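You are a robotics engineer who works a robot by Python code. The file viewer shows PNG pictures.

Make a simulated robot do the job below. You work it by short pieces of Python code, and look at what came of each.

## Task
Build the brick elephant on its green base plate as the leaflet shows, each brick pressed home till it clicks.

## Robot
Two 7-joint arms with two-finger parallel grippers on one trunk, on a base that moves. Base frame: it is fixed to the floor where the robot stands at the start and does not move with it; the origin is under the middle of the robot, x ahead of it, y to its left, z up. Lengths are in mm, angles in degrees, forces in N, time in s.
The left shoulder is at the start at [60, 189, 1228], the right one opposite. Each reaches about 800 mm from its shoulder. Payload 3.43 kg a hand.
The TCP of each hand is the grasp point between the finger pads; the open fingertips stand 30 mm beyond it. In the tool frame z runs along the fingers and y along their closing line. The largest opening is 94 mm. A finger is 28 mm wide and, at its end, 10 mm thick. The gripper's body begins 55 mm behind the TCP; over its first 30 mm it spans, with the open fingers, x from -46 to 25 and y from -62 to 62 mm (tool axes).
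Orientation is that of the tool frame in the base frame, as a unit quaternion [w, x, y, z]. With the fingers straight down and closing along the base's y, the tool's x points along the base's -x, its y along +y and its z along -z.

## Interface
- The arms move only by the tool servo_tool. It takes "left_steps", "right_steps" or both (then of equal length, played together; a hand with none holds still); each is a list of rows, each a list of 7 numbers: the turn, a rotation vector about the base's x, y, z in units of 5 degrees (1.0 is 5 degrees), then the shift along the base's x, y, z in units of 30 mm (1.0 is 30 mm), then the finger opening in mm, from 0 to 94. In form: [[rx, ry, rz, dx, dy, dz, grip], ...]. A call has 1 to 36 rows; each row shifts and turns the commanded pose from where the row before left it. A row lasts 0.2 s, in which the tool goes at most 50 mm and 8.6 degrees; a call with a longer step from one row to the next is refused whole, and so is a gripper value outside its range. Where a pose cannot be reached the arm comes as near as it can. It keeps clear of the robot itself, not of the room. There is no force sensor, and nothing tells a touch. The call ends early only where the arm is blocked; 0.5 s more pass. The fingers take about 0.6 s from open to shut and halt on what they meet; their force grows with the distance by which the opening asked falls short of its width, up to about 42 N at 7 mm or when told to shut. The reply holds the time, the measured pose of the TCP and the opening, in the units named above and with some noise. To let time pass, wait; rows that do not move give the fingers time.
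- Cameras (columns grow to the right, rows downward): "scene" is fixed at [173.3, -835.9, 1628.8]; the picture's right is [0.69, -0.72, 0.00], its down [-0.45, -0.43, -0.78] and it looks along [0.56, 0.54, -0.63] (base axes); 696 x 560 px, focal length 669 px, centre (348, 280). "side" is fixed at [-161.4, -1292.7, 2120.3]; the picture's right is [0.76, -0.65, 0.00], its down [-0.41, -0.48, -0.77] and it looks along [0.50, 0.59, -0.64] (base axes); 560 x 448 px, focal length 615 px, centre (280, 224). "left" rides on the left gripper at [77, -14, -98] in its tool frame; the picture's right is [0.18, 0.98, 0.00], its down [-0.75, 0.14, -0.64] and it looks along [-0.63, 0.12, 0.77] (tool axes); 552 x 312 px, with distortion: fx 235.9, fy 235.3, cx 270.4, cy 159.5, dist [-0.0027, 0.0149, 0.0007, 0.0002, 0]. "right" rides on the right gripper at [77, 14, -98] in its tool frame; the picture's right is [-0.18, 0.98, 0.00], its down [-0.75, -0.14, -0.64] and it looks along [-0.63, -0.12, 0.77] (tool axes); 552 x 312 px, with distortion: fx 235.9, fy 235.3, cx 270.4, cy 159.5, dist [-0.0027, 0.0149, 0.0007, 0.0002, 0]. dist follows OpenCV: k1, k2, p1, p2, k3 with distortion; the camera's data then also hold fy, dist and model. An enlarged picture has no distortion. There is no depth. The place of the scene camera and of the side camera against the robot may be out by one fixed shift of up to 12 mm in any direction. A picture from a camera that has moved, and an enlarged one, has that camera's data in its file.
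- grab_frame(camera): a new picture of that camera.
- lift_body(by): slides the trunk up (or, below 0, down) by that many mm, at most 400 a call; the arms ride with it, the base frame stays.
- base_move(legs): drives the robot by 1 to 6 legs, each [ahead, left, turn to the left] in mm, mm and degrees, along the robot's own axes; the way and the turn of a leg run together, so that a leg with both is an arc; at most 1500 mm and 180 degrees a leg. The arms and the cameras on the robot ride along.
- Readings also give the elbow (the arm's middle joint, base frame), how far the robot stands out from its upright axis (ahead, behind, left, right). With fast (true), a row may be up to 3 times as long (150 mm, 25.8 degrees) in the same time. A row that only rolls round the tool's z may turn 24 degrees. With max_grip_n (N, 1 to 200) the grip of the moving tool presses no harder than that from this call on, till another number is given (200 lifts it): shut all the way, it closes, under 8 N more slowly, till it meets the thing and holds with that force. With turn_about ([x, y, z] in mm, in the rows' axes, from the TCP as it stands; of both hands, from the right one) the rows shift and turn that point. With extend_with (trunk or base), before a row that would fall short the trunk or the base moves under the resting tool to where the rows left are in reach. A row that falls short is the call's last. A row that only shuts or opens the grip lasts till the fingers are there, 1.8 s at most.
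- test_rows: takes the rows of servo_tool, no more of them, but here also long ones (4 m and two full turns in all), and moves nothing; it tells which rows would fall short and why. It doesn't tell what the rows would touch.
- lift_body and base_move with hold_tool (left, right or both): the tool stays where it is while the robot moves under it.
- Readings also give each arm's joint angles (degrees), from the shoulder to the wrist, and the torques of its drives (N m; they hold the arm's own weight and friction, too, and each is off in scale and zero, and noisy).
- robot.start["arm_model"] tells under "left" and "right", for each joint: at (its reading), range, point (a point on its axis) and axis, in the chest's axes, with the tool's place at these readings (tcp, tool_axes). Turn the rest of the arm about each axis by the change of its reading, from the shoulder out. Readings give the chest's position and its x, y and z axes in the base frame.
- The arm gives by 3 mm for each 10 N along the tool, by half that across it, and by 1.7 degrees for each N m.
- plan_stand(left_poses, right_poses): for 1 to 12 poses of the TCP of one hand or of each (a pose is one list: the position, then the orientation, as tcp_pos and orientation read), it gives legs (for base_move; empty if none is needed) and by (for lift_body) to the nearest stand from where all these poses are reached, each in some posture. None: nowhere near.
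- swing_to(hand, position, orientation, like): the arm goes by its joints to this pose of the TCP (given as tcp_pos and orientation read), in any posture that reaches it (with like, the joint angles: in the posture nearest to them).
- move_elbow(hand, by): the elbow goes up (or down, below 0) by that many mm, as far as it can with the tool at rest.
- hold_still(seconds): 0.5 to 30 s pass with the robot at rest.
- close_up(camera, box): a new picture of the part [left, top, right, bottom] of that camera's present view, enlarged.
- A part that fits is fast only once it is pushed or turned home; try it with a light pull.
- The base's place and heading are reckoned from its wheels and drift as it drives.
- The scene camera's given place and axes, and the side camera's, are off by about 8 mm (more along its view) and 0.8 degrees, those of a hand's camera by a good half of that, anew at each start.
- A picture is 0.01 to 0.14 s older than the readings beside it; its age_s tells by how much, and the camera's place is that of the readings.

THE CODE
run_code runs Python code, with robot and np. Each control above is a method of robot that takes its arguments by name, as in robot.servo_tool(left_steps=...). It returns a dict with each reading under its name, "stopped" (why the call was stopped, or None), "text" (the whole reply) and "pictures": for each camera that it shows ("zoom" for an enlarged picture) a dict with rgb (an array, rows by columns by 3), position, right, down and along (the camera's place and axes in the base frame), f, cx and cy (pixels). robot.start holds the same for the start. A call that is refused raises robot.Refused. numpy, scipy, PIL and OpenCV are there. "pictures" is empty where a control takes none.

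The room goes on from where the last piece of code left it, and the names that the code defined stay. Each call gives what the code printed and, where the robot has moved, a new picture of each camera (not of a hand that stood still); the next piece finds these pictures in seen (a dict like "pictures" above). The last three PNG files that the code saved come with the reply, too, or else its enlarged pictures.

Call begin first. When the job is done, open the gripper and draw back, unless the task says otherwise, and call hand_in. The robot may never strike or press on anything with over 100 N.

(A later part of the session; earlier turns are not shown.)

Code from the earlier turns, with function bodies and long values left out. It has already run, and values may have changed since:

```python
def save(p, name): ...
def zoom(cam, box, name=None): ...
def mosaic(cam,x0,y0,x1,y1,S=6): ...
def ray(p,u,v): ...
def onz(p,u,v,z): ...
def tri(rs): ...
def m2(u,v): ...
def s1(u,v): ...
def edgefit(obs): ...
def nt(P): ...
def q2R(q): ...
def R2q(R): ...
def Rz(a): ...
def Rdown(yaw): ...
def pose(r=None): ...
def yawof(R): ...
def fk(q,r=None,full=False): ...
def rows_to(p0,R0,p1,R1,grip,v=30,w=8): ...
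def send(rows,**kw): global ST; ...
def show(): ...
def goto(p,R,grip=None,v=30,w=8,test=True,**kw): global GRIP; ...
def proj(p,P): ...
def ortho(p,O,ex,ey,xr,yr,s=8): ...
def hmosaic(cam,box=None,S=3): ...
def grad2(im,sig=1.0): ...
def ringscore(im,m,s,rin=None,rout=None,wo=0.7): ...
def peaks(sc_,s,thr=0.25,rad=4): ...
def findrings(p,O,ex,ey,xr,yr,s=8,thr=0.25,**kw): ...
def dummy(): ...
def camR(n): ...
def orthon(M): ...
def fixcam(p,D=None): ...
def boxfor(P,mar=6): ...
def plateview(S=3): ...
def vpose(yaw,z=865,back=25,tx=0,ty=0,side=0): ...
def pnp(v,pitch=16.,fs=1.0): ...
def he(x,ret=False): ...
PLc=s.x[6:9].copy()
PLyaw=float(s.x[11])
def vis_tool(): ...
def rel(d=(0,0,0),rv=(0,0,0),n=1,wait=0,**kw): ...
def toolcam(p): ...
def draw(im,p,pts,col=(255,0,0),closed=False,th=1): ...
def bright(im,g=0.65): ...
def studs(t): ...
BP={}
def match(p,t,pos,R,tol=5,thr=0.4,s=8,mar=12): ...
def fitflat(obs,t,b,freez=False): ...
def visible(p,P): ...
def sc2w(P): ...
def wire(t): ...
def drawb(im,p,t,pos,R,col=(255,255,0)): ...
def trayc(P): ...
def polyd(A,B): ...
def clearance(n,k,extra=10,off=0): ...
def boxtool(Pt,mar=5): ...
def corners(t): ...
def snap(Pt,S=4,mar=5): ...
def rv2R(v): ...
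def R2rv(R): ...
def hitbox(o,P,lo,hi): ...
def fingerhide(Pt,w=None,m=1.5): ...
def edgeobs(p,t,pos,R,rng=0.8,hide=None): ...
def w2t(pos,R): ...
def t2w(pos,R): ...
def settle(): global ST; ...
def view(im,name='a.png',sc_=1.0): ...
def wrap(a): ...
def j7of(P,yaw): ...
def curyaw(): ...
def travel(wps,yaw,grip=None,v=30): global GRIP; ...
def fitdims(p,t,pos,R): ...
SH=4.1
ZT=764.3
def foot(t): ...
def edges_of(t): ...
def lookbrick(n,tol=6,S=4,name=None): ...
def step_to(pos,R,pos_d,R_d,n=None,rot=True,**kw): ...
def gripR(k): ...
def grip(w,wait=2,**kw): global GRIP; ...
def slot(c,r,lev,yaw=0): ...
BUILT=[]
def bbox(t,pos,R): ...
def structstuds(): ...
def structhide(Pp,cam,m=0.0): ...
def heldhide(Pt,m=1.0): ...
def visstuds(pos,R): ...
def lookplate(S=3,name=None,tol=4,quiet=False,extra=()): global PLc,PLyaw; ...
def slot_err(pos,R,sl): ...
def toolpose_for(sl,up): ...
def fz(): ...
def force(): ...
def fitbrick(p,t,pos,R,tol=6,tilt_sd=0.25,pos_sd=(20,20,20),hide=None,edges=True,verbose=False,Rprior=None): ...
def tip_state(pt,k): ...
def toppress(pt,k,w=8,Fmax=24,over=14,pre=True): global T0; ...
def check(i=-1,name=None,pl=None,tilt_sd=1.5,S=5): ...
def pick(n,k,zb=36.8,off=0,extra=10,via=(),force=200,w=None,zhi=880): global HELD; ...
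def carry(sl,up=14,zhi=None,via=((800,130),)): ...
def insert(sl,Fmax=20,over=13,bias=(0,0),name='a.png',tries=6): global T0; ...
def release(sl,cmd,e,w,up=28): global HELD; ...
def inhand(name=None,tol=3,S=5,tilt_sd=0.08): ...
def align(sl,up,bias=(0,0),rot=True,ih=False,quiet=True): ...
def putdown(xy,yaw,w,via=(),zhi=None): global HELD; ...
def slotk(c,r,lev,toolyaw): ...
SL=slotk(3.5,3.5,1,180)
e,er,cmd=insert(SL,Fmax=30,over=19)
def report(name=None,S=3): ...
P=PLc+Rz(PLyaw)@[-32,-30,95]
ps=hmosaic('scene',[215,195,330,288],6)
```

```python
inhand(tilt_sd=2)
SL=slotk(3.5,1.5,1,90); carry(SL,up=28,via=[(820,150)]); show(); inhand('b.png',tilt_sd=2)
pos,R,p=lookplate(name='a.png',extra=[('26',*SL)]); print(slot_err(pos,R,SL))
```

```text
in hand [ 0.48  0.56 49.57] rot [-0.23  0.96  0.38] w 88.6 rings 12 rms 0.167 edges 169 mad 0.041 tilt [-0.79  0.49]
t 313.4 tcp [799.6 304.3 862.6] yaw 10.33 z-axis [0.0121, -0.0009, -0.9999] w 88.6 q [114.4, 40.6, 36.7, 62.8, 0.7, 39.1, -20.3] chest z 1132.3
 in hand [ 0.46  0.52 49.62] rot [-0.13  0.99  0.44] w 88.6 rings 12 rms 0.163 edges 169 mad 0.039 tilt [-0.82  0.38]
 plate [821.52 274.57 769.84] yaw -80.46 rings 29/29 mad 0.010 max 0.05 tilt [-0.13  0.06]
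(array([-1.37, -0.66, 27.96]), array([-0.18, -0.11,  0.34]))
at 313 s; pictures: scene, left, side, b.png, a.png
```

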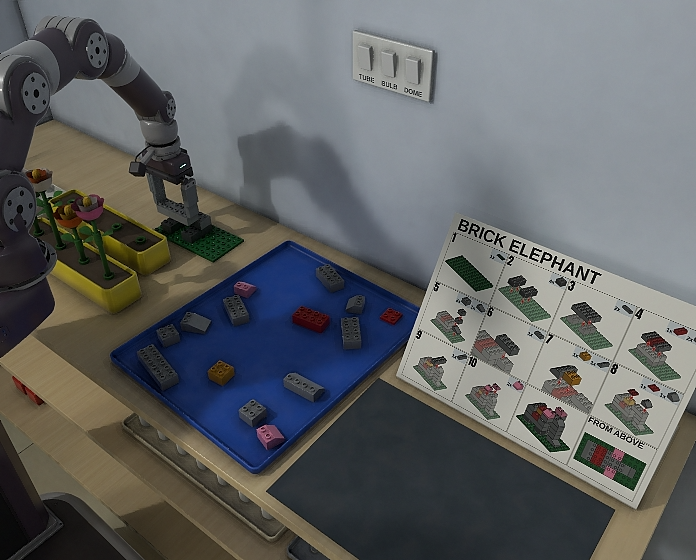

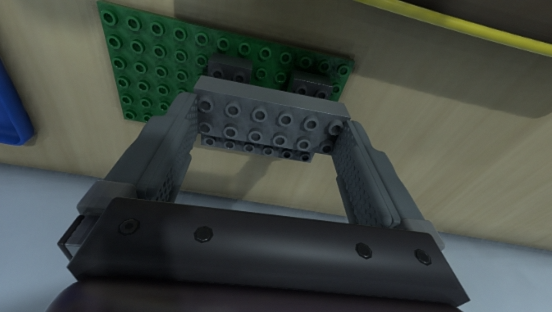

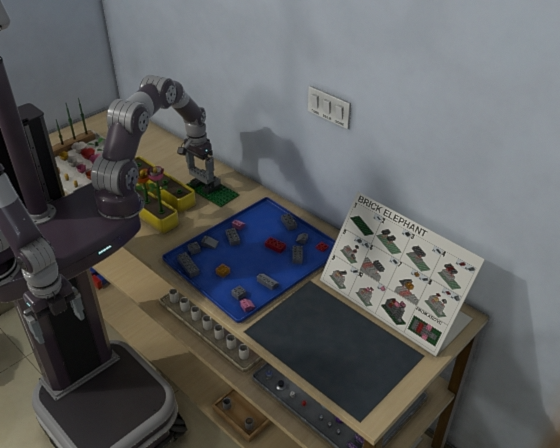

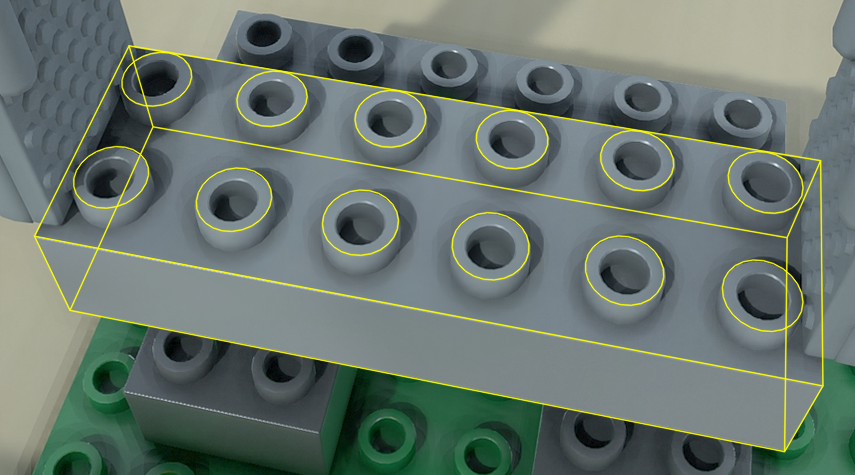

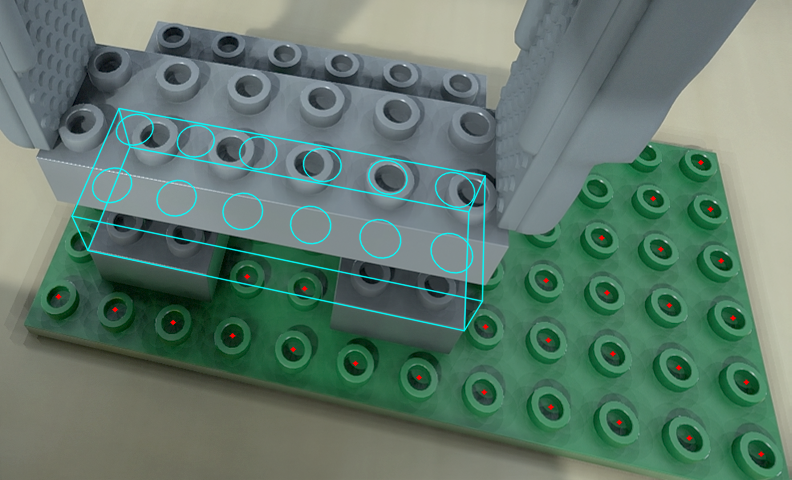

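```python
align(SL,22,bias=(0,-1.4),ih=True); align(SL,14,bias=(0,-1.1))
e,er,cmd=insert(SL,bias=(0,-0.3),Fmax=30,over=19)
pos,R,p=lookplate(name='a.png',extra=[('26',*SL)])
```

```text
in hand [ 0.37  0.46 49.57] rot [0.08 0.5  0.53] w 88.6 rings 12 rms 0.109 edges 169 mad 0.064 tilt [-0.33  0.17]
  err [-1.3  -0.81 28.01] rot [ 0.29 -0.31  0.25]
  err [ 0.21 -1.51 21.48] rot [-0.1   0.01 -0.25]
 in hand [ 0.37  0.46 49.54] rot [0.08 0.53 0.53] w 88.6 rings 12 rms 0.125 edges 169 mad 0.070 tilt [-0.37  0.17]
  err [ 0.68 -1.17 14.18] rot [-0.12 -0.01  0.26]
  err [-0.08 -1.03  9.16] rot [-0.14 -0.02 -0.27]
  err [ 0.32 -0.89  5.02] rot [ 0.45 -0.18  0.24]
  err [0.06 0.11 3.01] rot [ 0.52 -0.27 -0.17]
 in hand [ 0.59  0.4  49.04] rot [0.14 0.64 0.35] w 88.6 rings 12 rms 0.034 edges 168 mad 0.133 tilt [-0.48  0.12]
  err [ 0.    0.15 -0.3 ] rot [ 0.61 -0.13 -0.04]
  cmd -17.0 F 30.2
 plate [821.63 275.26 771.17] yaw -80.11 rings 35/35 mad 0.022 max 0.09 tilt [-0.1   0.12]
at 322 s; pictures: scene, right, left, side, a.png
```

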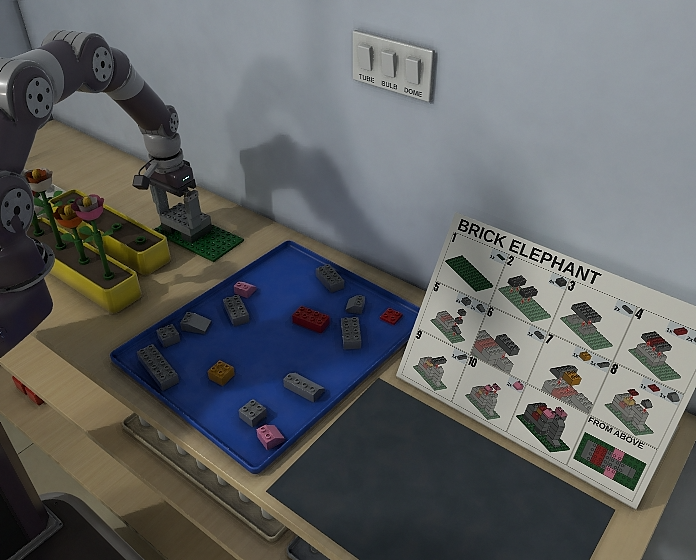

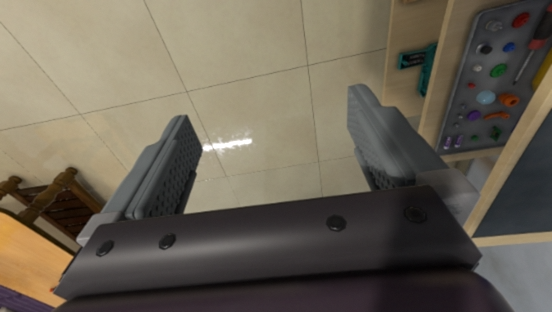

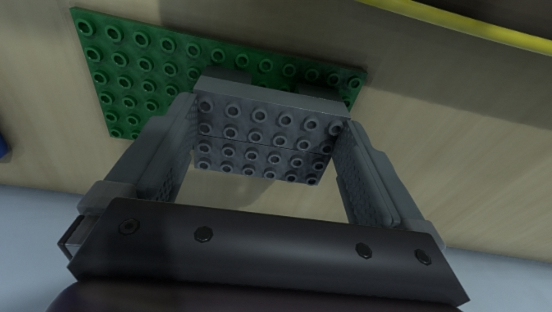

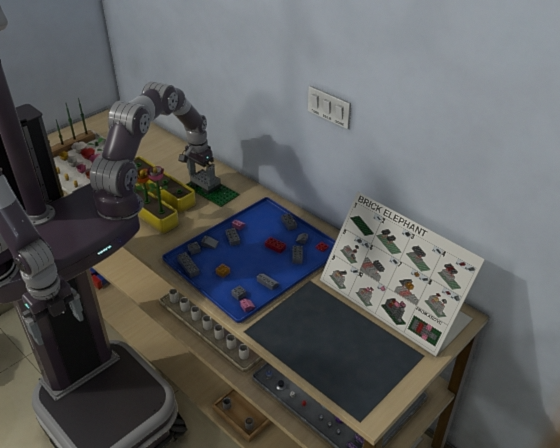

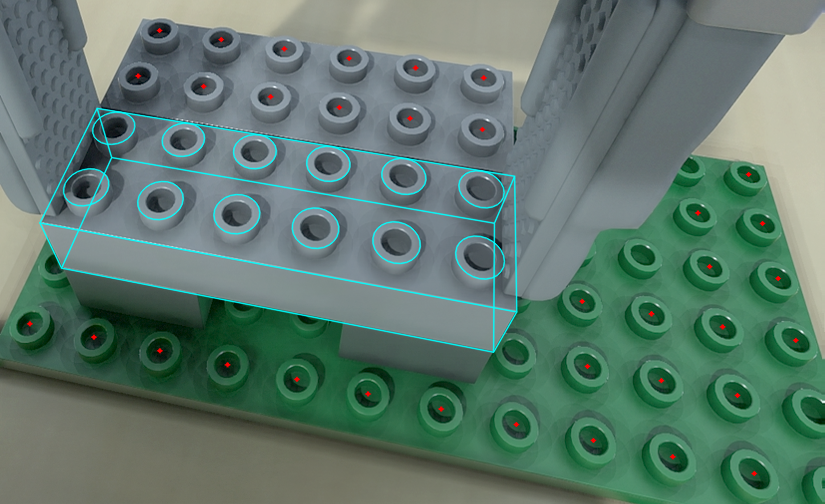

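```python
release(SL,cmd,e,94)
toppress(SL[0]+[32,0,23.3],1); toppress(SL[0]+[-32,0,23.3],1); grip(94)
P=PLc+Rz(PLyaw)@[-32,-20,95]; travel([P],PLyaw+90); rel(wait=1); report('a.png'); show()
for n in ['G1','G2','G3','RED']:
    print(n,BP[n],[(k,clearance(n,k),clearance(n,k,extra=8)) for k in (0,1)])
```

```text
tip [-0.14  0.43  2.88] [-0.27 -0.08 -0.06]
  pressed: cmd -14.1 F 26.1 tip [-0.58 -0.34 -0.25] [ 0.25 -0.05 -0.08]
  tip [0.54 0.02 1.46] [ 0.16 -0.   -0.13]
  pressed: cmd -14.0 F 22.6 tip [ 0.69  0.11 -0.39] [ 0.35 -0.01 -0.13]
 plate [821.96 274.9  769.77] yaw -79.99 rings 48/48 mad 0.022 max 0.12 tilt [0.01 0.12]
 heights: B 12: 0.10 [0.05 0.12]; A 12: -0.04 [-0.11 0.05]
t 343.7 tcp [796.9 303.6 865. ] yaw 9.87 z-axis [0.0002, -0.002, -1.0] w 93.8 q [114.4, 40.0, 37.4, 62.1, 0.2, 40.5, -20.4] chest z 1132.8
G1 [ 916.07  -53.81  764.3  -106.71] [(0, (-1.7, 'rim'), (-0.8, 'rim')), (1, (2.3, 'rim'), (2.6, 'rim'))]
G2 [ 721.24    3.6   764.3  -109.91] [(0, (19.3, 'S3'), (20.3, 'S3')), (1, (8.8, 'P1'), (9.4, 'P1'))]
G3 [ 832.42 -198.69  764.3  -130.29] [(0, (19.5, 'RED'), (20.3, 'RED')), (1, (15.7, 'S2'), (16.6, 'S2'))]
RED [ 809.91 -116.39  764.3   -73.3 ] [(0, (36.3, 'S2'), (36.9, 'S2')), (1, (7.5, 'G3'), (8.5, 'G3'))]
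at 344 s; pictures: scene, right, left, side, a.png
```

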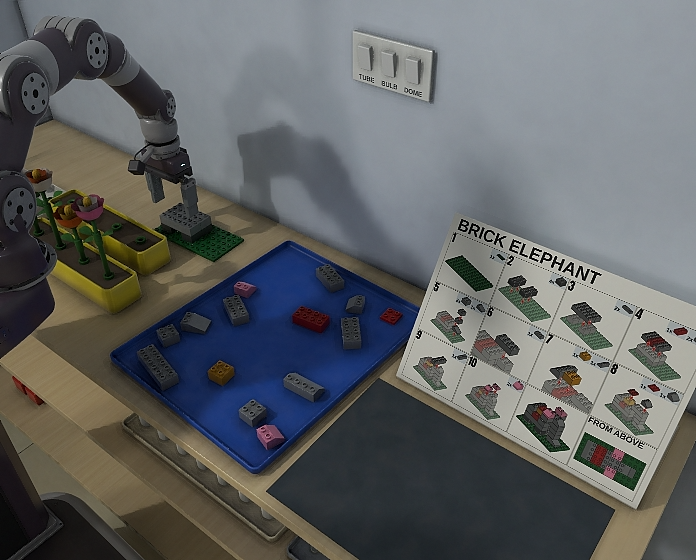

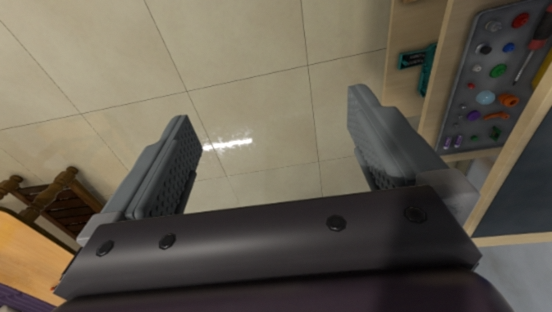

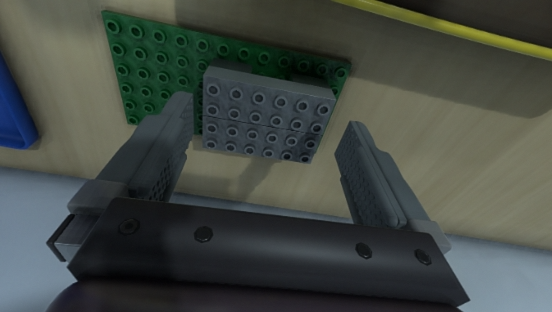

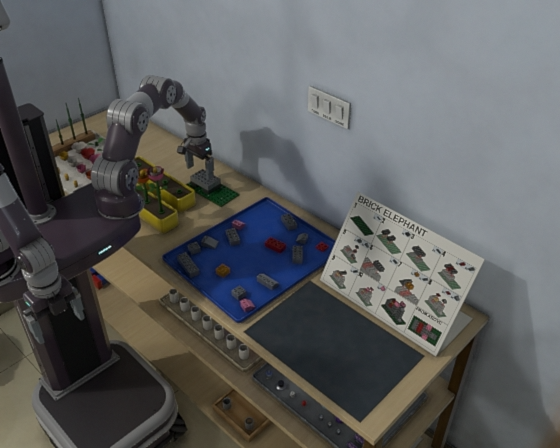

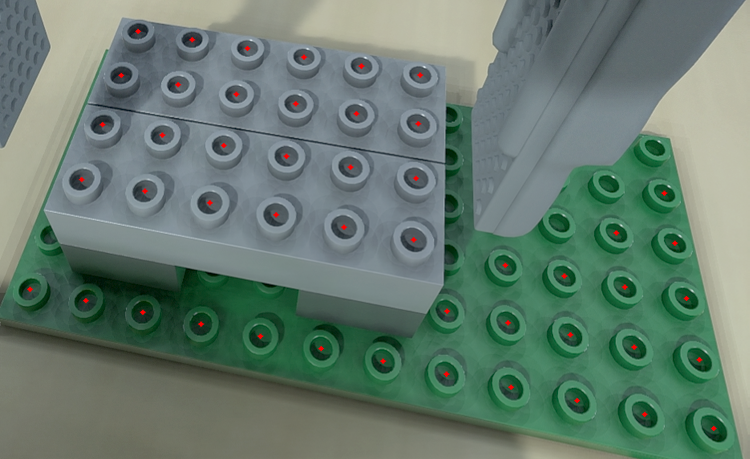

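```python
pick('G2',1,via=[(800,130)],force=200)
SL=slotk(1.5,2.5,2,180); carry(SL,up=14); show()
e,er,cmd=insert(SL,Fmax=30,over=19)
release(SL,cmd,e,74); toppress(SL[0]+[0,0,23.3],1,Fmax=28,over=17); grip(94); report('a.png')
```

```text
G2 tool [ 0.71 -1.65 68.22] world [721.98   1.73 764.88] yaw -109.93 rings 8 rms 0.015 edges 163 mad 0.044 tilt [0.2 0. ]
G2 tool [ 0.14  1.06 57.93] world [722.71   2.43 764.07] yaw -109.93 rings 8 rms 0.022 edges 163 mad 0.027 tilt [ 0.17 -0.04]
G2 tool [ 0.38  0.11 36.99] world [721.37   1.36 764.21] yaw -109.94 rings 8 rms 0.022 edges 162 mad 0.034 tilt [ 0.14 -0.04]
 in hand [ 0.27  0.37 36.94] rot [ 0.17 -0.19 -0.07] w 62.2 rings 8 rms 0.031 edges 121 mad 0.033 tilt [0.08 0.08]
t 358.0 tcp [811.4 339.3 855.2] yaw 99.98 z-axis [-0.0064, -0.0077, -1.0] w 62.2 q [117.2, 49.3, 31.3, 54.1, 0.2, 45.6, 67.0] chest z 1133.1
 in hand [ 0.33  0.39 36.96] rot [ 0.19  0.12 -0.16] w 62.2 rings 8 rms 0.069 edges 121 mad 0.061 tilt [-0.23  0.06]
  err [-2.28  0.35 13.  ] rot [-0.2  -0.38  0.25]
  err [0.03 0.32 7.72] rot [-0.13  0.29  0.23]
  err [-0.08 -1.04  6.54] rot [ 0.05 -0.16 -0.26]
  err [-0.04 -0.    2.96] rot [ 0.1  -0.09 -0.1 ]
 in hand [ 0.3   0.41 36.92] rot [ 0.18  0.13 -0.15] w 62.2 rings 8 rms 0.090 edges 121 mad 0.073 tilt [-0.25  0.07]
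  err [-0.07  0.01 -0.42] rot [ 0.32 -0.09 -0.12]
  cmd -20.0 F 32.5
  tip [0.35 0.74 3.24] [ 0.22 -0.01 -0.49]
  pressed: cmd -18.8 F 32.2 tip [ 0.01 -0.45 -0.39] [ 0.46  0.02 -0.5 ]
 plate [823.07 275.28 769.58] yaw -80.16 rings 43/43 mad 0.016 max 0.08 tilt [-0.05  0.1 ]
 heights: B 4: 0.13 [0.10 0.16]; A 8: -0.03 [-0.13 0.03]; G2 8: 0.00 [-0.07 0.03]
at 380 s; pictures: scene, left, side, a.png
```

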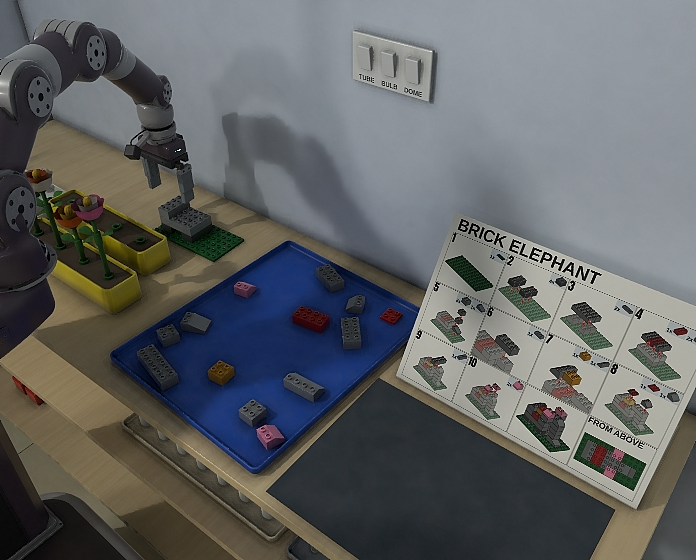

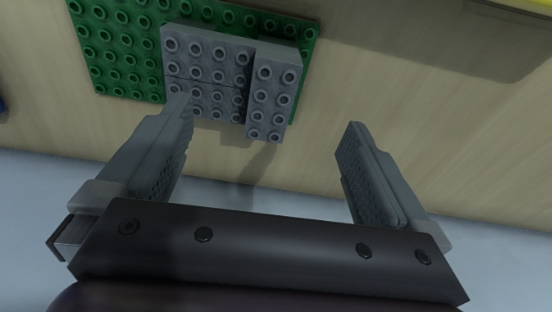

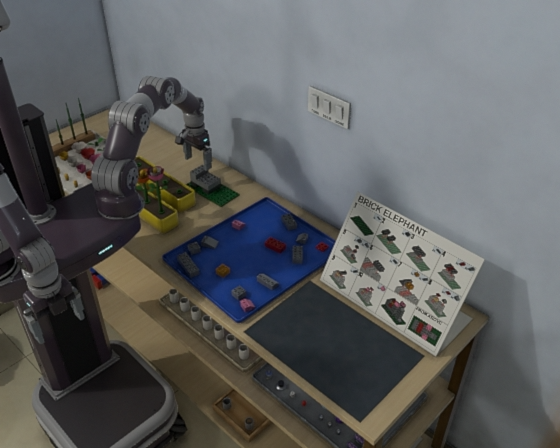

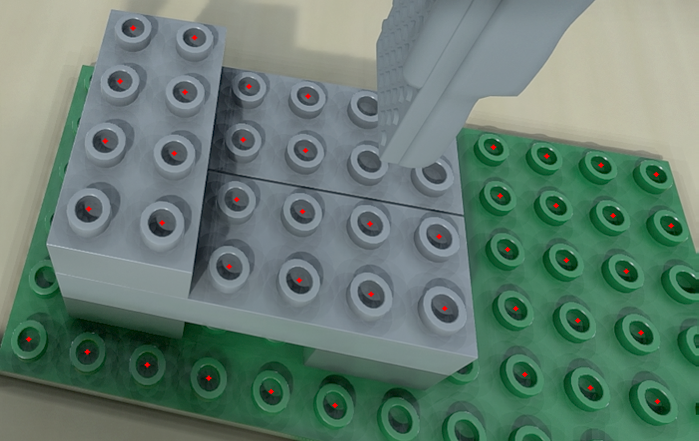

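```python
def topz(): return max([bbox(t,p_,R_)[1][2] for (n,t,p_,R_) in BUILT])+PLc[2]+SH
def leave():
    p0,R0=pose(); z=topz()+30+22
    if p0[2]<z-2: rel([0,0,z-p0[2]],n=int(np.ceil((z-p0[2])/20)))
leave(); pick('RED',1,via=[(820,130)])
SL=slotk(3.5,2.5,2,180); carry(SL,up=28); show()
align(SL,22,bias=(1.4,0),ih=True); align(SL,14,bias=(1.1,0))
e,er,cmd=insert(SL,bias=(0.3,0),Fmax=30,over=19)
release(SL,cmd,e,74); toppress(SL[0]+[0,0,23.3],1,Fmax=28,over=17); grip(94); report('a.png')
```

```text
RED tool [ 5.34 -0.46 69.18] world [ 803.95 -117.88  764.58] yaw -73.37 rings 8 rms 0.041 edges 163 mad 0.054 tilt [ 0.04 -0.01]
RED tool [ 0.44 -0.9  58.11] world [ 805.53 -119.42  764.59] yaw -73.41 rings 8 rms 0.038 edges 162 mad 0.039 tilt [ 0.01 -0.07]
RED tool [ 0.14  1.   35.99] world [ 806.52 -118.77  764.21] yaw -73.30 rings 8 rms 0.029 edges 163 mad 0.040 tilt [ 0.03 -0.07]
 in hand [-0.05  0.37 36.03] rot [ 0.17 -0.12  0.05] w 62.2 rings 8 rms 0.047 edges 120 mad 0.058 tilt [-0.03  0.08]
t 395.0 tcp [817.4 306.8 869.4] yaw 99.98 z-axis [0.0018, -0.0041, -1.0] w 62.2 q [113.6, 44.4, 32.4, 59.3, 0.4, 43.7, 70.5] chest z 1131.4
 in hand [-0.14  0.35 36.19] rot [0.23 0.04 0.08] w 62.2 rings 8 rms 0.087 edges 119 mad 0.071 tilt [-0.2   0.02]
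  err [-0.97  0.86 28.76] rot [ 0.31 -0.23  0.15]
  err [ 0.84  0.22 22.7 ] rot [ 0.04 -0.11 -0.13]
 in hand [-0.15  0.36 36.23] rot [0.23 0.09 0.06] w 62.2 rings 8 rms 0.088 edges 121 mad 0.068 tilt [-0.25  0.02]
  err [ 1.51  0.28 13.76] rot [-0.03 -0.14 -0.14]
  err [-0.07 -0.85  8.57] rot [-0.01 -0.13 -0.14]
  err [0.53 0.61 5.86] rot [-0.03  0.46  0.37]
  err [-0.15  0.03  3.03] rot [0.04 0.46 0.07]
 in hand [-0.06  0.37 35.87] rot [0.25 0.   0.02] w 62.2 rings 8 rms 0.129 edges 119 mad 0.093 tilt [-0.16  0.  ]
  err [-0.11  0.1  -0.26] rot [ 0.39  0.29 -0.08]
  cmd -20.0 F 31.5
  tip [-0.34  0.51  2.25] [-0.21 -0.1   0.  ]
  pressed: cmd -17.2 F 29.8 tip [-0.2   0.32 -0.35] [ 0.31  0.02 -0.02]
 plate [823.42 274.93 770.27] yaw -79.79 rings 49/49 mad 0.016 max 0.12 tilt [-0.07  0.11]
 heights: B 4: 0.12 [0.08 0.15]; A 4: -0.01 [-0.04 0.07]; G2 8: -0.05 [-0.09 0.11]; RED 8: 0.02 [-0.02 0.09]
at 418 s; pictures: scene, left, side, a.png
```

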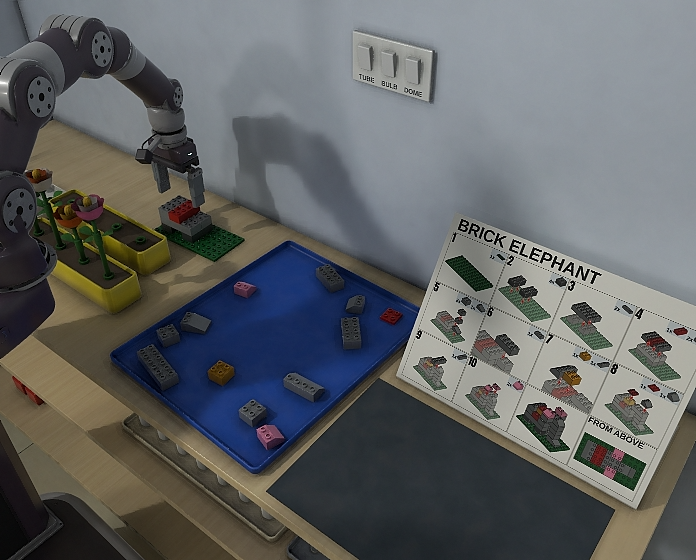

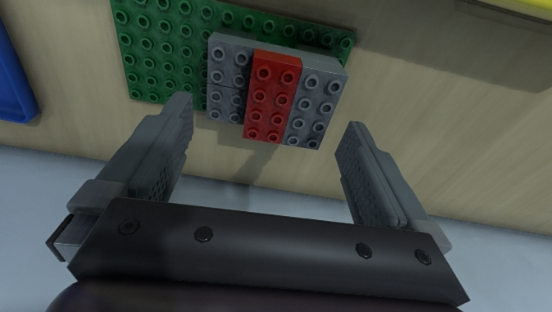

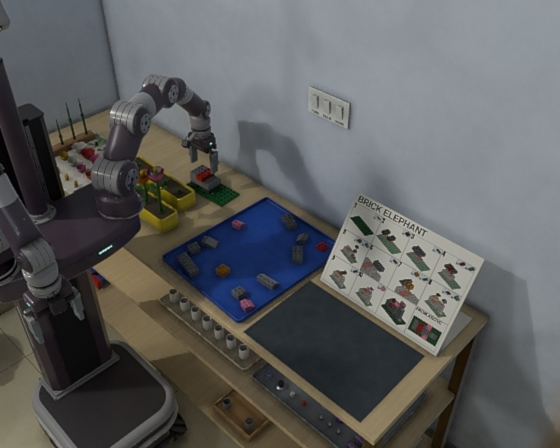

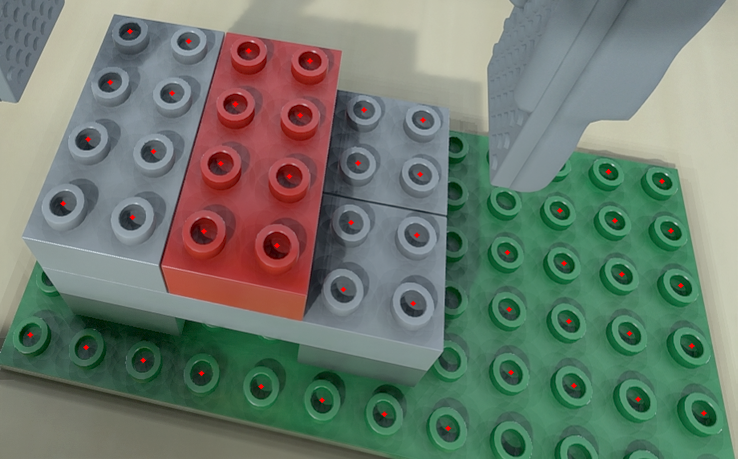

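```python
leave(); pick('G3',1,via=[(820,130)])
SL=slotk(5.5,2.5,2,180); carry(SL,up=28); show()
align(SL,22,bias=(1.4,0),ih=True); align(SL,14,bias=(1.1,0))
e,er,cmd=insert(SL,bias=(0.3,0),Fmax=30,over=19)
release(SL,cmd,e,74); toppress(SL[0]+[0,0,23.3],1,Fmax=28,over=17); grip(94); report('a.png')
for n in ['S3','g1','g2']:
    print(n,BP[n],[(k,clearance(n,k),clearance(n,k,extra=8)) for k in (0,1)])
print([(o,clearance('S3',0,off=o)) for o in (-8,-4,0)])
```

```text
G3 tool [-0.4   0.89 69.3 ] world [ 833.05 -198.09  764.7 ] yaw -130.09 rings 8 rms 0.016 edges 163 mad 0.047 tilt [ 0.23 -0.01]
G3 tool [ 1.17  0.49 58.26] world [ 832.55 -198.79  764.34] yaw -129.98 rings 8 rms 0.019 edges 163 mad 0.028 tilt [ 0.24 -0.05]
G3 tool [ 0.2   0.2  36.08] world [ 832.14 -199.4   764.32] yaw -130.24 rings 8 rms 0.024 edges 163 mad 0.032 tilt [ 0.14 -0.03]
 in hand [ 0.2   0.37 35.79] rot [ 0.22 -0.01  0.01] w 62.5 rings 8 rms 0.024 edges 121 mad 0.032 tilt [0.04 0.03]
t 434.6 tcp [824.1 273.9 868. ] yaw 100.23 z-axis [-0.0087, 0.0021, -1.0] w 62.5 q [109.5, 44.7, 31.4, 62.7, -0.4, 41.4, 75.4] chest z 1137.6
 in hand [ 0.27  0.4  35.8 ] rot [ 0.24  0.26 -0.1 ] w 62.5 rings 8 rms 0.064 edges 120 mad 0.062 tilt [-0.23  0.01]
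  err [ 0.54  1.43 26.4 ] rot [-0.32 -0.15  0.27]
  err [ 1.54  0.66 22.15] rot [-0.31 -0.11  0.25]
 in hand [ 0.25  0.4  35.81] rot [ 0.24  0.25 -0.1 ] w 62.5 rings 8 rms 0.063 edges 121 mad 0.058 tilt [-0.22  0.01]
  err [ 1.31 -0.87 12.87] rot [ 0.06  0.1  -0.25]
  err [-0.4   0.66  8.74] rot [ 0.07  0.08 -0.2 ]
  err [1.38 0.13 6.8 ] rot [ 0.29 -0.3   0.28]
  err [-0.08  0.02  2.99] rot [ 0.49 -0.16  0.07]
 in hand [ 0.3   0.39 35.49] rot [ 0.14  0.25 -0.03] w 62.5 rings 8 rms 0.086 edges 120 mad 0.081 tilt [-0.22  0.11]
  err [-0.05  0.21 -0.35] rot [ 0.55 -0.05 -0.11]
  cmd -20.0 F 34.3
  tip [-0.06 -0.08  2.66] [ 0.21 -0.21 -0.08]
  pressed: cmd -16.8 F 28.9 tip [ 0.06 -0.35 -0.3 ] [ 0.42 -0.1  -0.08]
 plate [821.53 273.91 770.9 ] yaw -79.61 rings 53/53 mad 0.017 max 0.15 tilt [-0.05 -0.01]
 heights: G2 4: -0.03 [-0.05 -0.01]; RED 8: 0.02 [-0.07 0.22]; G3 8: 0.06 [-0.02 0.10]
S3 [645.9   28.53 764.3  -57.09] [(0, (8.5, 'g1'), (9.2, 'g1')), (1, (0.5, 'rim'), (1.4, 'rim'))]
g1 [589.62  35.61 764.3  -11.83] [(0, (-4.0, 'rim'), (-3.1, 'rim')), (1, (-2.9, 'S3'), (-1.9, 'S3'))]
g2 [ 587.16 -217.76  764.3   -85.69] [(0, (21.1, 'P2'), (21.1, 'P2')), (1, (5.7, 'P2'), (6.7, 'P2'))]
[(-8, (2.9, 'g1')), (-4, (5.7, 'g1')), (0, (8.5, 'g1'))]
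at 458 s; pictures: scene, left, side, a.png
```

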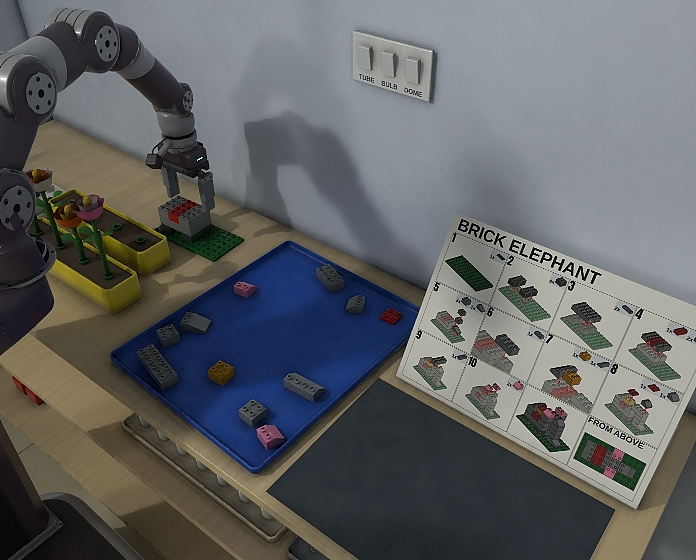

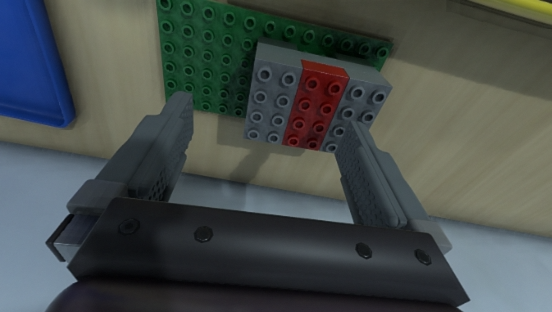

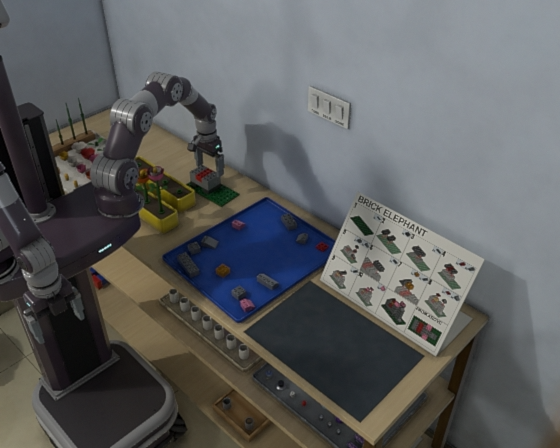

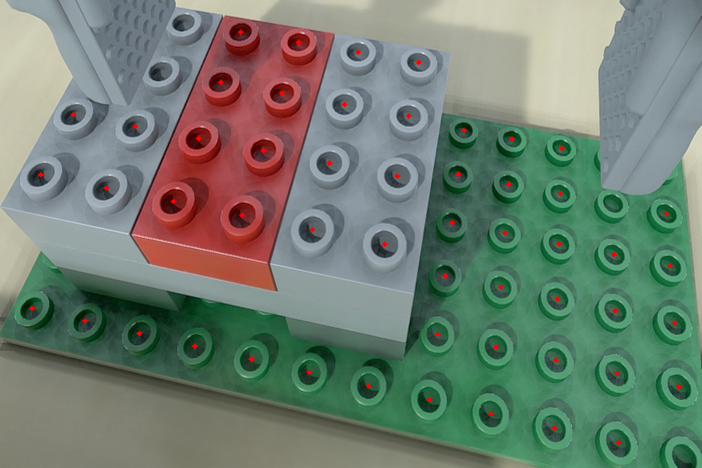

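```python
leave(); travel([[820,130,900],[660,10,880]],BP['S3'][3]+180,grip=60); goto([*BP['S3'][:2],ZT+72],Rdown(BP['S3'][3]+180)); rel(wait=1)
for L in (3.0,3.6,4.2,4.8,5.4):
    LIP=L; pos,R,p=lookbrick('S3',S=5,name='a.png' if L==4.2 else None)
    E=edgeobs(p,'S3',pos,R,rng=1.0); d={}
    for P_,u,nn,ei in E: d.setdefault(ei,[]).append((u-proj(p,pos+R@P_))@nn/7)
    print(L,{k:round(float(np.median(v)),2) for k,v in d.items()})
```

```text
S3 tool [ 1.28  3.93 71.71] world [645.35  26.22 765.49] yaw -57.96 rings 2 rms 0.087 edges 66 mad 0.116 tilt [-0.03 -0.02]
3.0 {3: 0.0, 4: -0.01, 7: 0.04, 9: 0.88, 12: -0.09}
S3 tool [ 1.24  3.91 71.79] world [645.35  26.27 765.42] yaw -57.87 rings 2 rms 0.083 edges 61 mad 0.092 tilt [-0.03 -0.03]
3.6 {3: 0.0, 4: -0.01, 7: 0.01, 9: -0.99, 12: -0.05}
S3 tool [ 1.24  3.87 71.79] world [645.39  26.29 765.42] yaw -57.75 rings 2 rms 0.071 edges 59 mad 0.057 tilt [-0.02 -0.03]
4.2 {3: 0.0, 4: -0.01, 7: 0.04, 9: -0.93, 12: 0.02}
S3 tool [ 1.22  3.83 71.82] world [645.4   26.33 765.38] yaw -57.63 rings 2 rms 0.061 edges 59 mad 0.050 tilt [-0.02 -0.02]
4.8 {3: 0.0, 4: -0.01, 7: 0.01, 9: -0.71, 12: 0.02}
S3 tool [ 1.04  3.86 72.1 ] world [645.27  26.46 765.11] yaw -57.60 rings 2 rms 0.071 edges 78 mad 0.082 tilt [-0.01 -0.08]
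5.4 {3: 0.0, 4: 0.03, 7: 0.01, 9: -0.39, 12: 0.13}
at 463 s; pictures: scene, left, side, a.png
```

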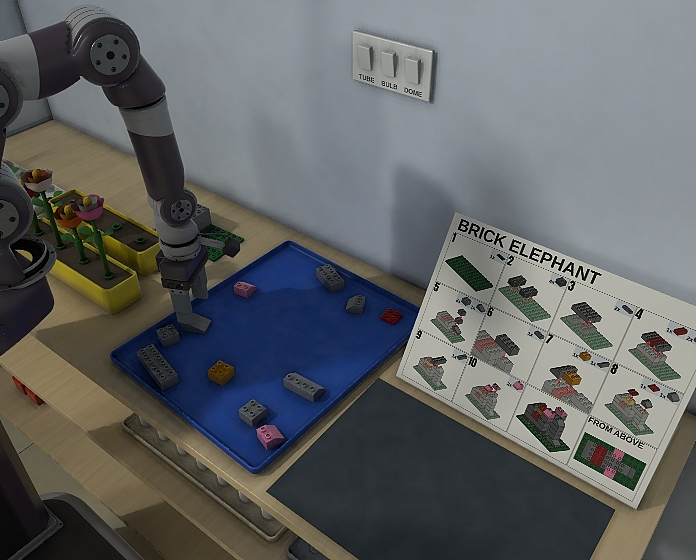

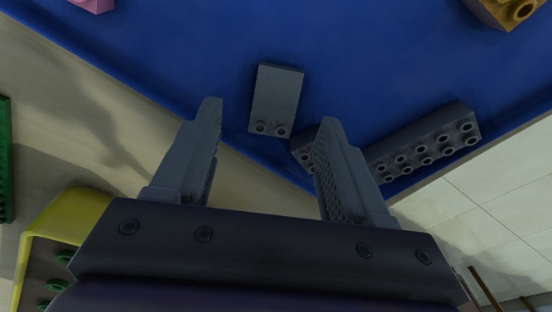

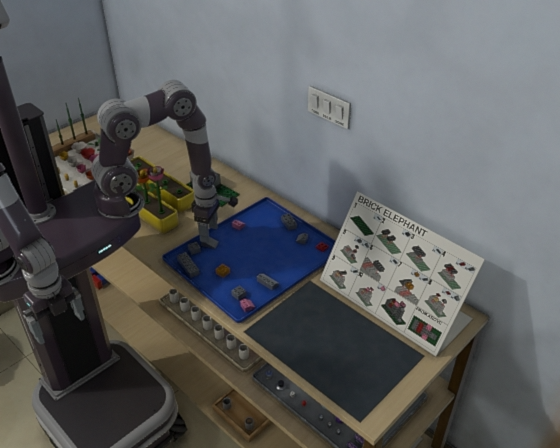

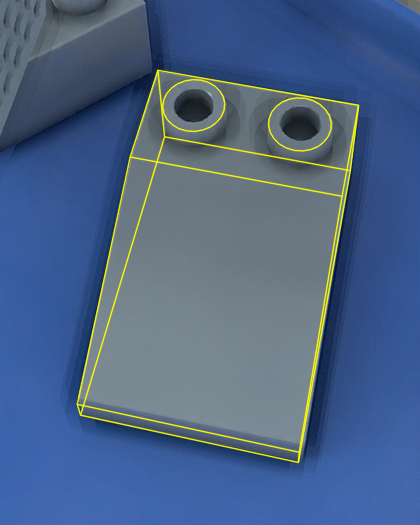

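```python
for L in (6.0,6.4,6.8):
    LIP=L; pos,R,p=lookbrick('S3',S=5)
    E=edgeobs(p,'S3',pos,R,rng=1.0); d={}
    for P_,u,nn,ei in E: d.setdefault(ei,[]).append((u-proj(p,pos+R@P_))@nn/7)
    print(L,{k:round(float(np.median(v)),2) for k,v in d.items()})
LIP=6.3
pick('S3',2,off=4,zhi=850,zb=36.3); inhand('a.png')
```

```text
S3 tool [ 0.97  3.85 72.22] world [645.25  26.53 764.98] yaw -57.44 rings 2 rms 0.071 edges 79 mad 0.122 tilt [-0.02 -0.11]
6.0 {3: -0.03, 4: 0.03, 7: 0.01, 9: -0.15, 12: 0.13}
S3 tool [ 1.06  3.79 72.1 ] world [645.34  26.48 765.1 ] yaw -57.33 rings 2 rms 0.059 edges 79 mad 0.061 tilt [-0.02 -0.09]
6.4 {3: -0.03, 4: 0.01, 7: 0.0, 9: -0.08, 12: 0.06}
S3 tool [ 1.14  3.73 71.95] world [645.44  26.44 765.25] yaw -57.25 rings 2 rms 0.045 edges 79 mad 0.014 tilt [-0.02 -0.01]
6.8 {3: 0.0, 4: 0.01, 7: 0.0, 9: -0.01, 12: 0.02}
S3 tool [ 3.79 -1.59 67.45] world [646.85  26.5  764.94] yaw -57.01 rings 2 rms 0.186 edges 111 mad 0.070 tilt [-0.02 -0.12]
S3 tool [ 5.13  0.68 57.76] world [646.42  27.18 763.47] yaw -57.34 rings 2 rms 0.051 edges 79 mad 0.046 tilt [-0.03 -0.11]
S3 tool [ 3.45 -0.23 35.97] world [646.    27.84 763.74] yaw -57.18 rings 2 rms 0.137 edges 111 mad 0.067 tilt [-0.02 -0.16]
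 in hand [ 3.49  0.47 36.48] rot [0.25 0.07 0.35] w 30.1 rings 2 rms 0.020 edges 54 mad 0.074 tilt [-0.   -0.06]
 in hand [ 3.51  0.45 36.45] rot [0.25 0.07 0.35] w 30.1 rings 2 rms 0.022 edges 54 mad 0.084 tilt [-0.   -0.07]
at 470 s; pictures: scene, left, side, a.png
```

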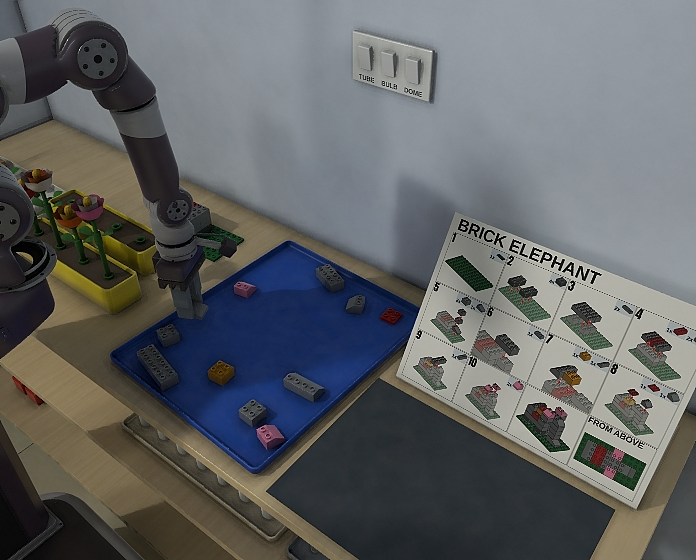

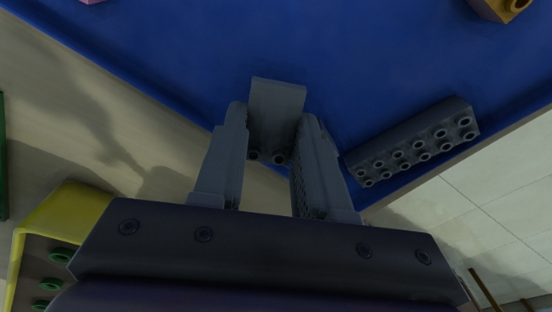

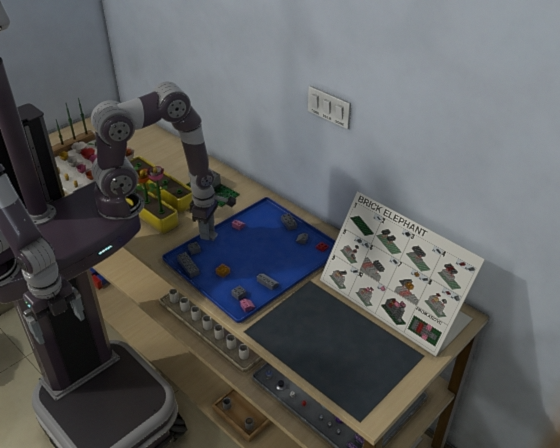

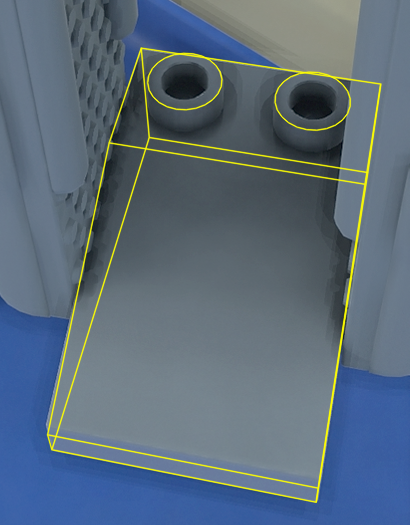

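```python
LIP=7.0; inhand()
SL=slotk(9,2.5,0,180); print(SL); carry(SL,up=14); show()
pos,R,p=lookplate(name='b.png',extra=[('S3',*SL)])
e,er,cmd=insert(SL,Fmax=27,over=17)
pos,R,p=lookplate(name='a.png',extra=[('S3',*SL)])
```

```text
in hand [ 3.73  0.34 36.2 ] rot [ 0.25 -0.04  0.17] w 30.1 rings 2 rms 0.032 edges 54 mad 0.049 tilt [0.   0.04]
(array([56. ,  0. , -4.1]), array([[1., 0., 0.],
       [0., 1., 0.],
       [0., 0., 1.]]))
t 474.6 tcp [832.  222.8 814.4] yaw 100.71 z-axis [-0.0072, 0.0007, -1.0] w 30.0 q [103.5, 47.7, 36.9, 59.5, -0.4, 36.3, 81.7] chest z 1132.7
 plate [822.6  273.65 770.55] yaw -79.54 rings 11/11 mad 0.009 max 0.03 tilt [0.11 0.02]
 in hand [ 3.68  0.39 36.28] rot [ 0.26 -0.03 -0.  ] w 30.0 rings 2 rms 0.035 edges 54 mad 0.046 tilt [0.01 0.04]
  err [-0.43 -0.58 11.71] rot [-0.24  0.13  0.25]
  err [0.83 0.61 8.16] rot [-0.13 -0.15  0.21]
  err [-0.51 -0.45  6.06] rot [ 0.24  0.03 -0.29]
  err [ 0.14 -0.01  3.  ] rot [ 0.27  0.04 -0.12]
 in hand [ 3.66  0.41 36.28] rot [ 0.25 -0.04 -0.07] w 30.0 rings 2 rms 0.028 edges 54 mad 0.046 tilt [0.   0.05]
  err [ 0.1   0.04 -0.2 ] rot [ 0.43 -0.15 -0.16]
  cmd -17.0 F 28.4
 plate [821.33 275.83 771.21] yaw -79.78 rings 11/11 mad 0.009 max 0.02 tilt [0.05 0.09]
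at 482 s; pictures: scene, right, left, side, b.png, a.png
```

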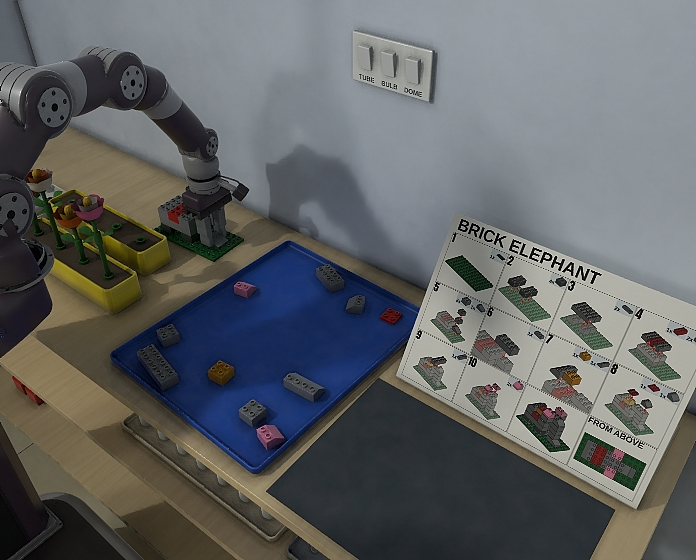

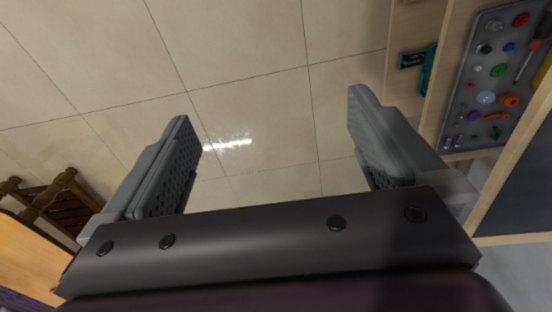

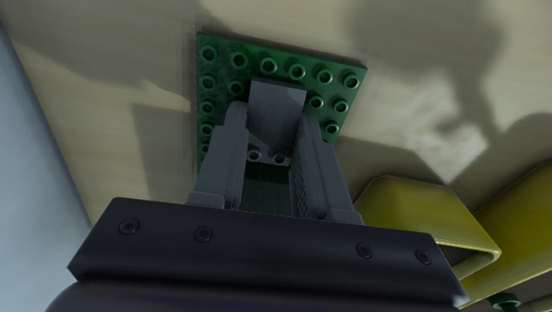

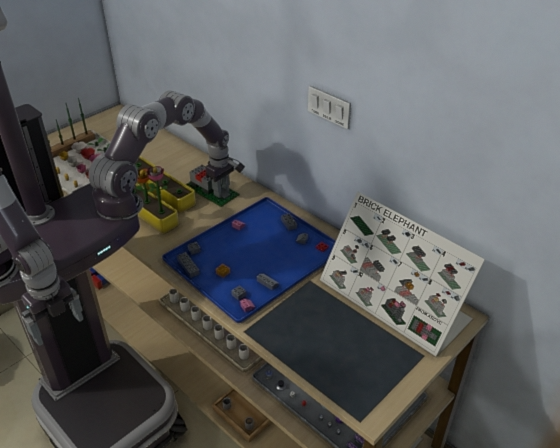

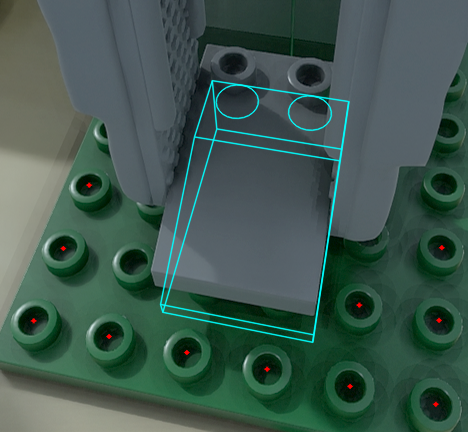

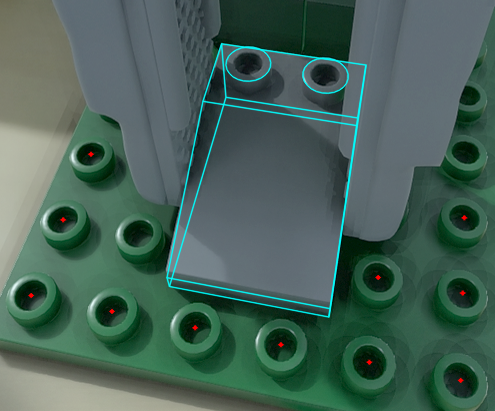

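```python
release(SL,cmd,e,42); toppress(SL[0]+[-16,0,23.3],2,Fmax=22); grip(60); check(name='b.png')
leave(); pick('g2',2,off=6,via=[(800,100)])
SL=slotk(8.5,2.5,1,180); carry(SL,up=14); show()
e,er,cmd=insert(SL,Fmax=18,over=12)
pos,R,p=lookplate(name='a.png',extra=[('22',*SL)])
```

```text
tip [-1.07  0.26  1.93] [ 0.37 -0.    0.24]
  pressed: cmd -13.6 F 23.0 tip [-0.74  0.27 -0.36] [0.47 0.06 0.21]
 plate [822.81 274.82 771.58] yaw -79.45 rings 26/26 mad 0.021 max 0.11 tilt [ 0.04 -0.12]
 check S3 [-0.16 -0.04 -0.13] rot [-0.46  0.26  0.1 ] rings 2 rms 0.079 edges 111 mad 0.038 tilt [-0.46  0.26]
g2 tool [ 7.75  3.07 69.31] world [ 584.98 -217.04  764.17] yaw -85.61 rings 4 rms 0.040 edges 80 mad 0.032 tilt [0.05 0.11]
g2 tool [ 4.96  0.1  58.51] world [ 587.08 -216.08  764.38] yaw -85.65 rings 4 rms 0.075 edges 113 mad 0.056 tilt [0.1 0.2]
g2 tool [ 6.03 -0.23 36.76] world [ 586.17 -218.39  763.52] yaw -85.55 rings 4 rms 0.058 edges 113 mad 0.061 tilt [0.05 0.19]
 in hand [ 5.87  0.25 36.77] rot [ 0.25 -0.23 -1.01] w 30.9 rings 4 rms 0.071 edges 74 mad 0.066 tilt [-0.    0.19]
t 509.8 tcp [829.9 231.6 837.1] yaw 99.57 z-axis [-0.0026, -0.0031, -1.0] w 30.9 q [104.7, 44.3, 36.7, 61.5, 0.1, 37.8, 79.1] chest z 1131.8
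 in hand [ 5.83  0.28 36.78] rot [ 0.23 -0.03 -0.9 ] w 30.9 rings 4 rms 0.106 edges 74 mad 0.027 tilt [-0.02 -0.02]
  err [ 2.5  -1.55 14.45] rot [ 0.01 -0.13  0.04]
  err [ 0.45 -0.41  8.56] rot [ 0.   -0.14  0.03]
  err [-0.45  0.22  7.22] rot [ 0.01 -0.1   0.04]
  err [ 0.43 -0.74  3.83] rot [ 0.1  -0.15  0.04]
 in hand [ 5.84  0.29 36.71] rot [ 0.24 -0.   -0.81] w 30.8 rings 4 rms 0.118 edges 73 mad 0.031 tilt [-0.01 -0.04]
  err [-0.07  0.17 -0.49] rot [ 0.09 -0.21  0.19]
  cmd -14.0 F 19.4
 plate [822.21 274.78 771.64] yaw -79.72 rings 15/15 mad 0.013 max 0.05 tilt [-0.04  0.07]
at 516 s; pictures: scene, left, side, b.png, a.png
```

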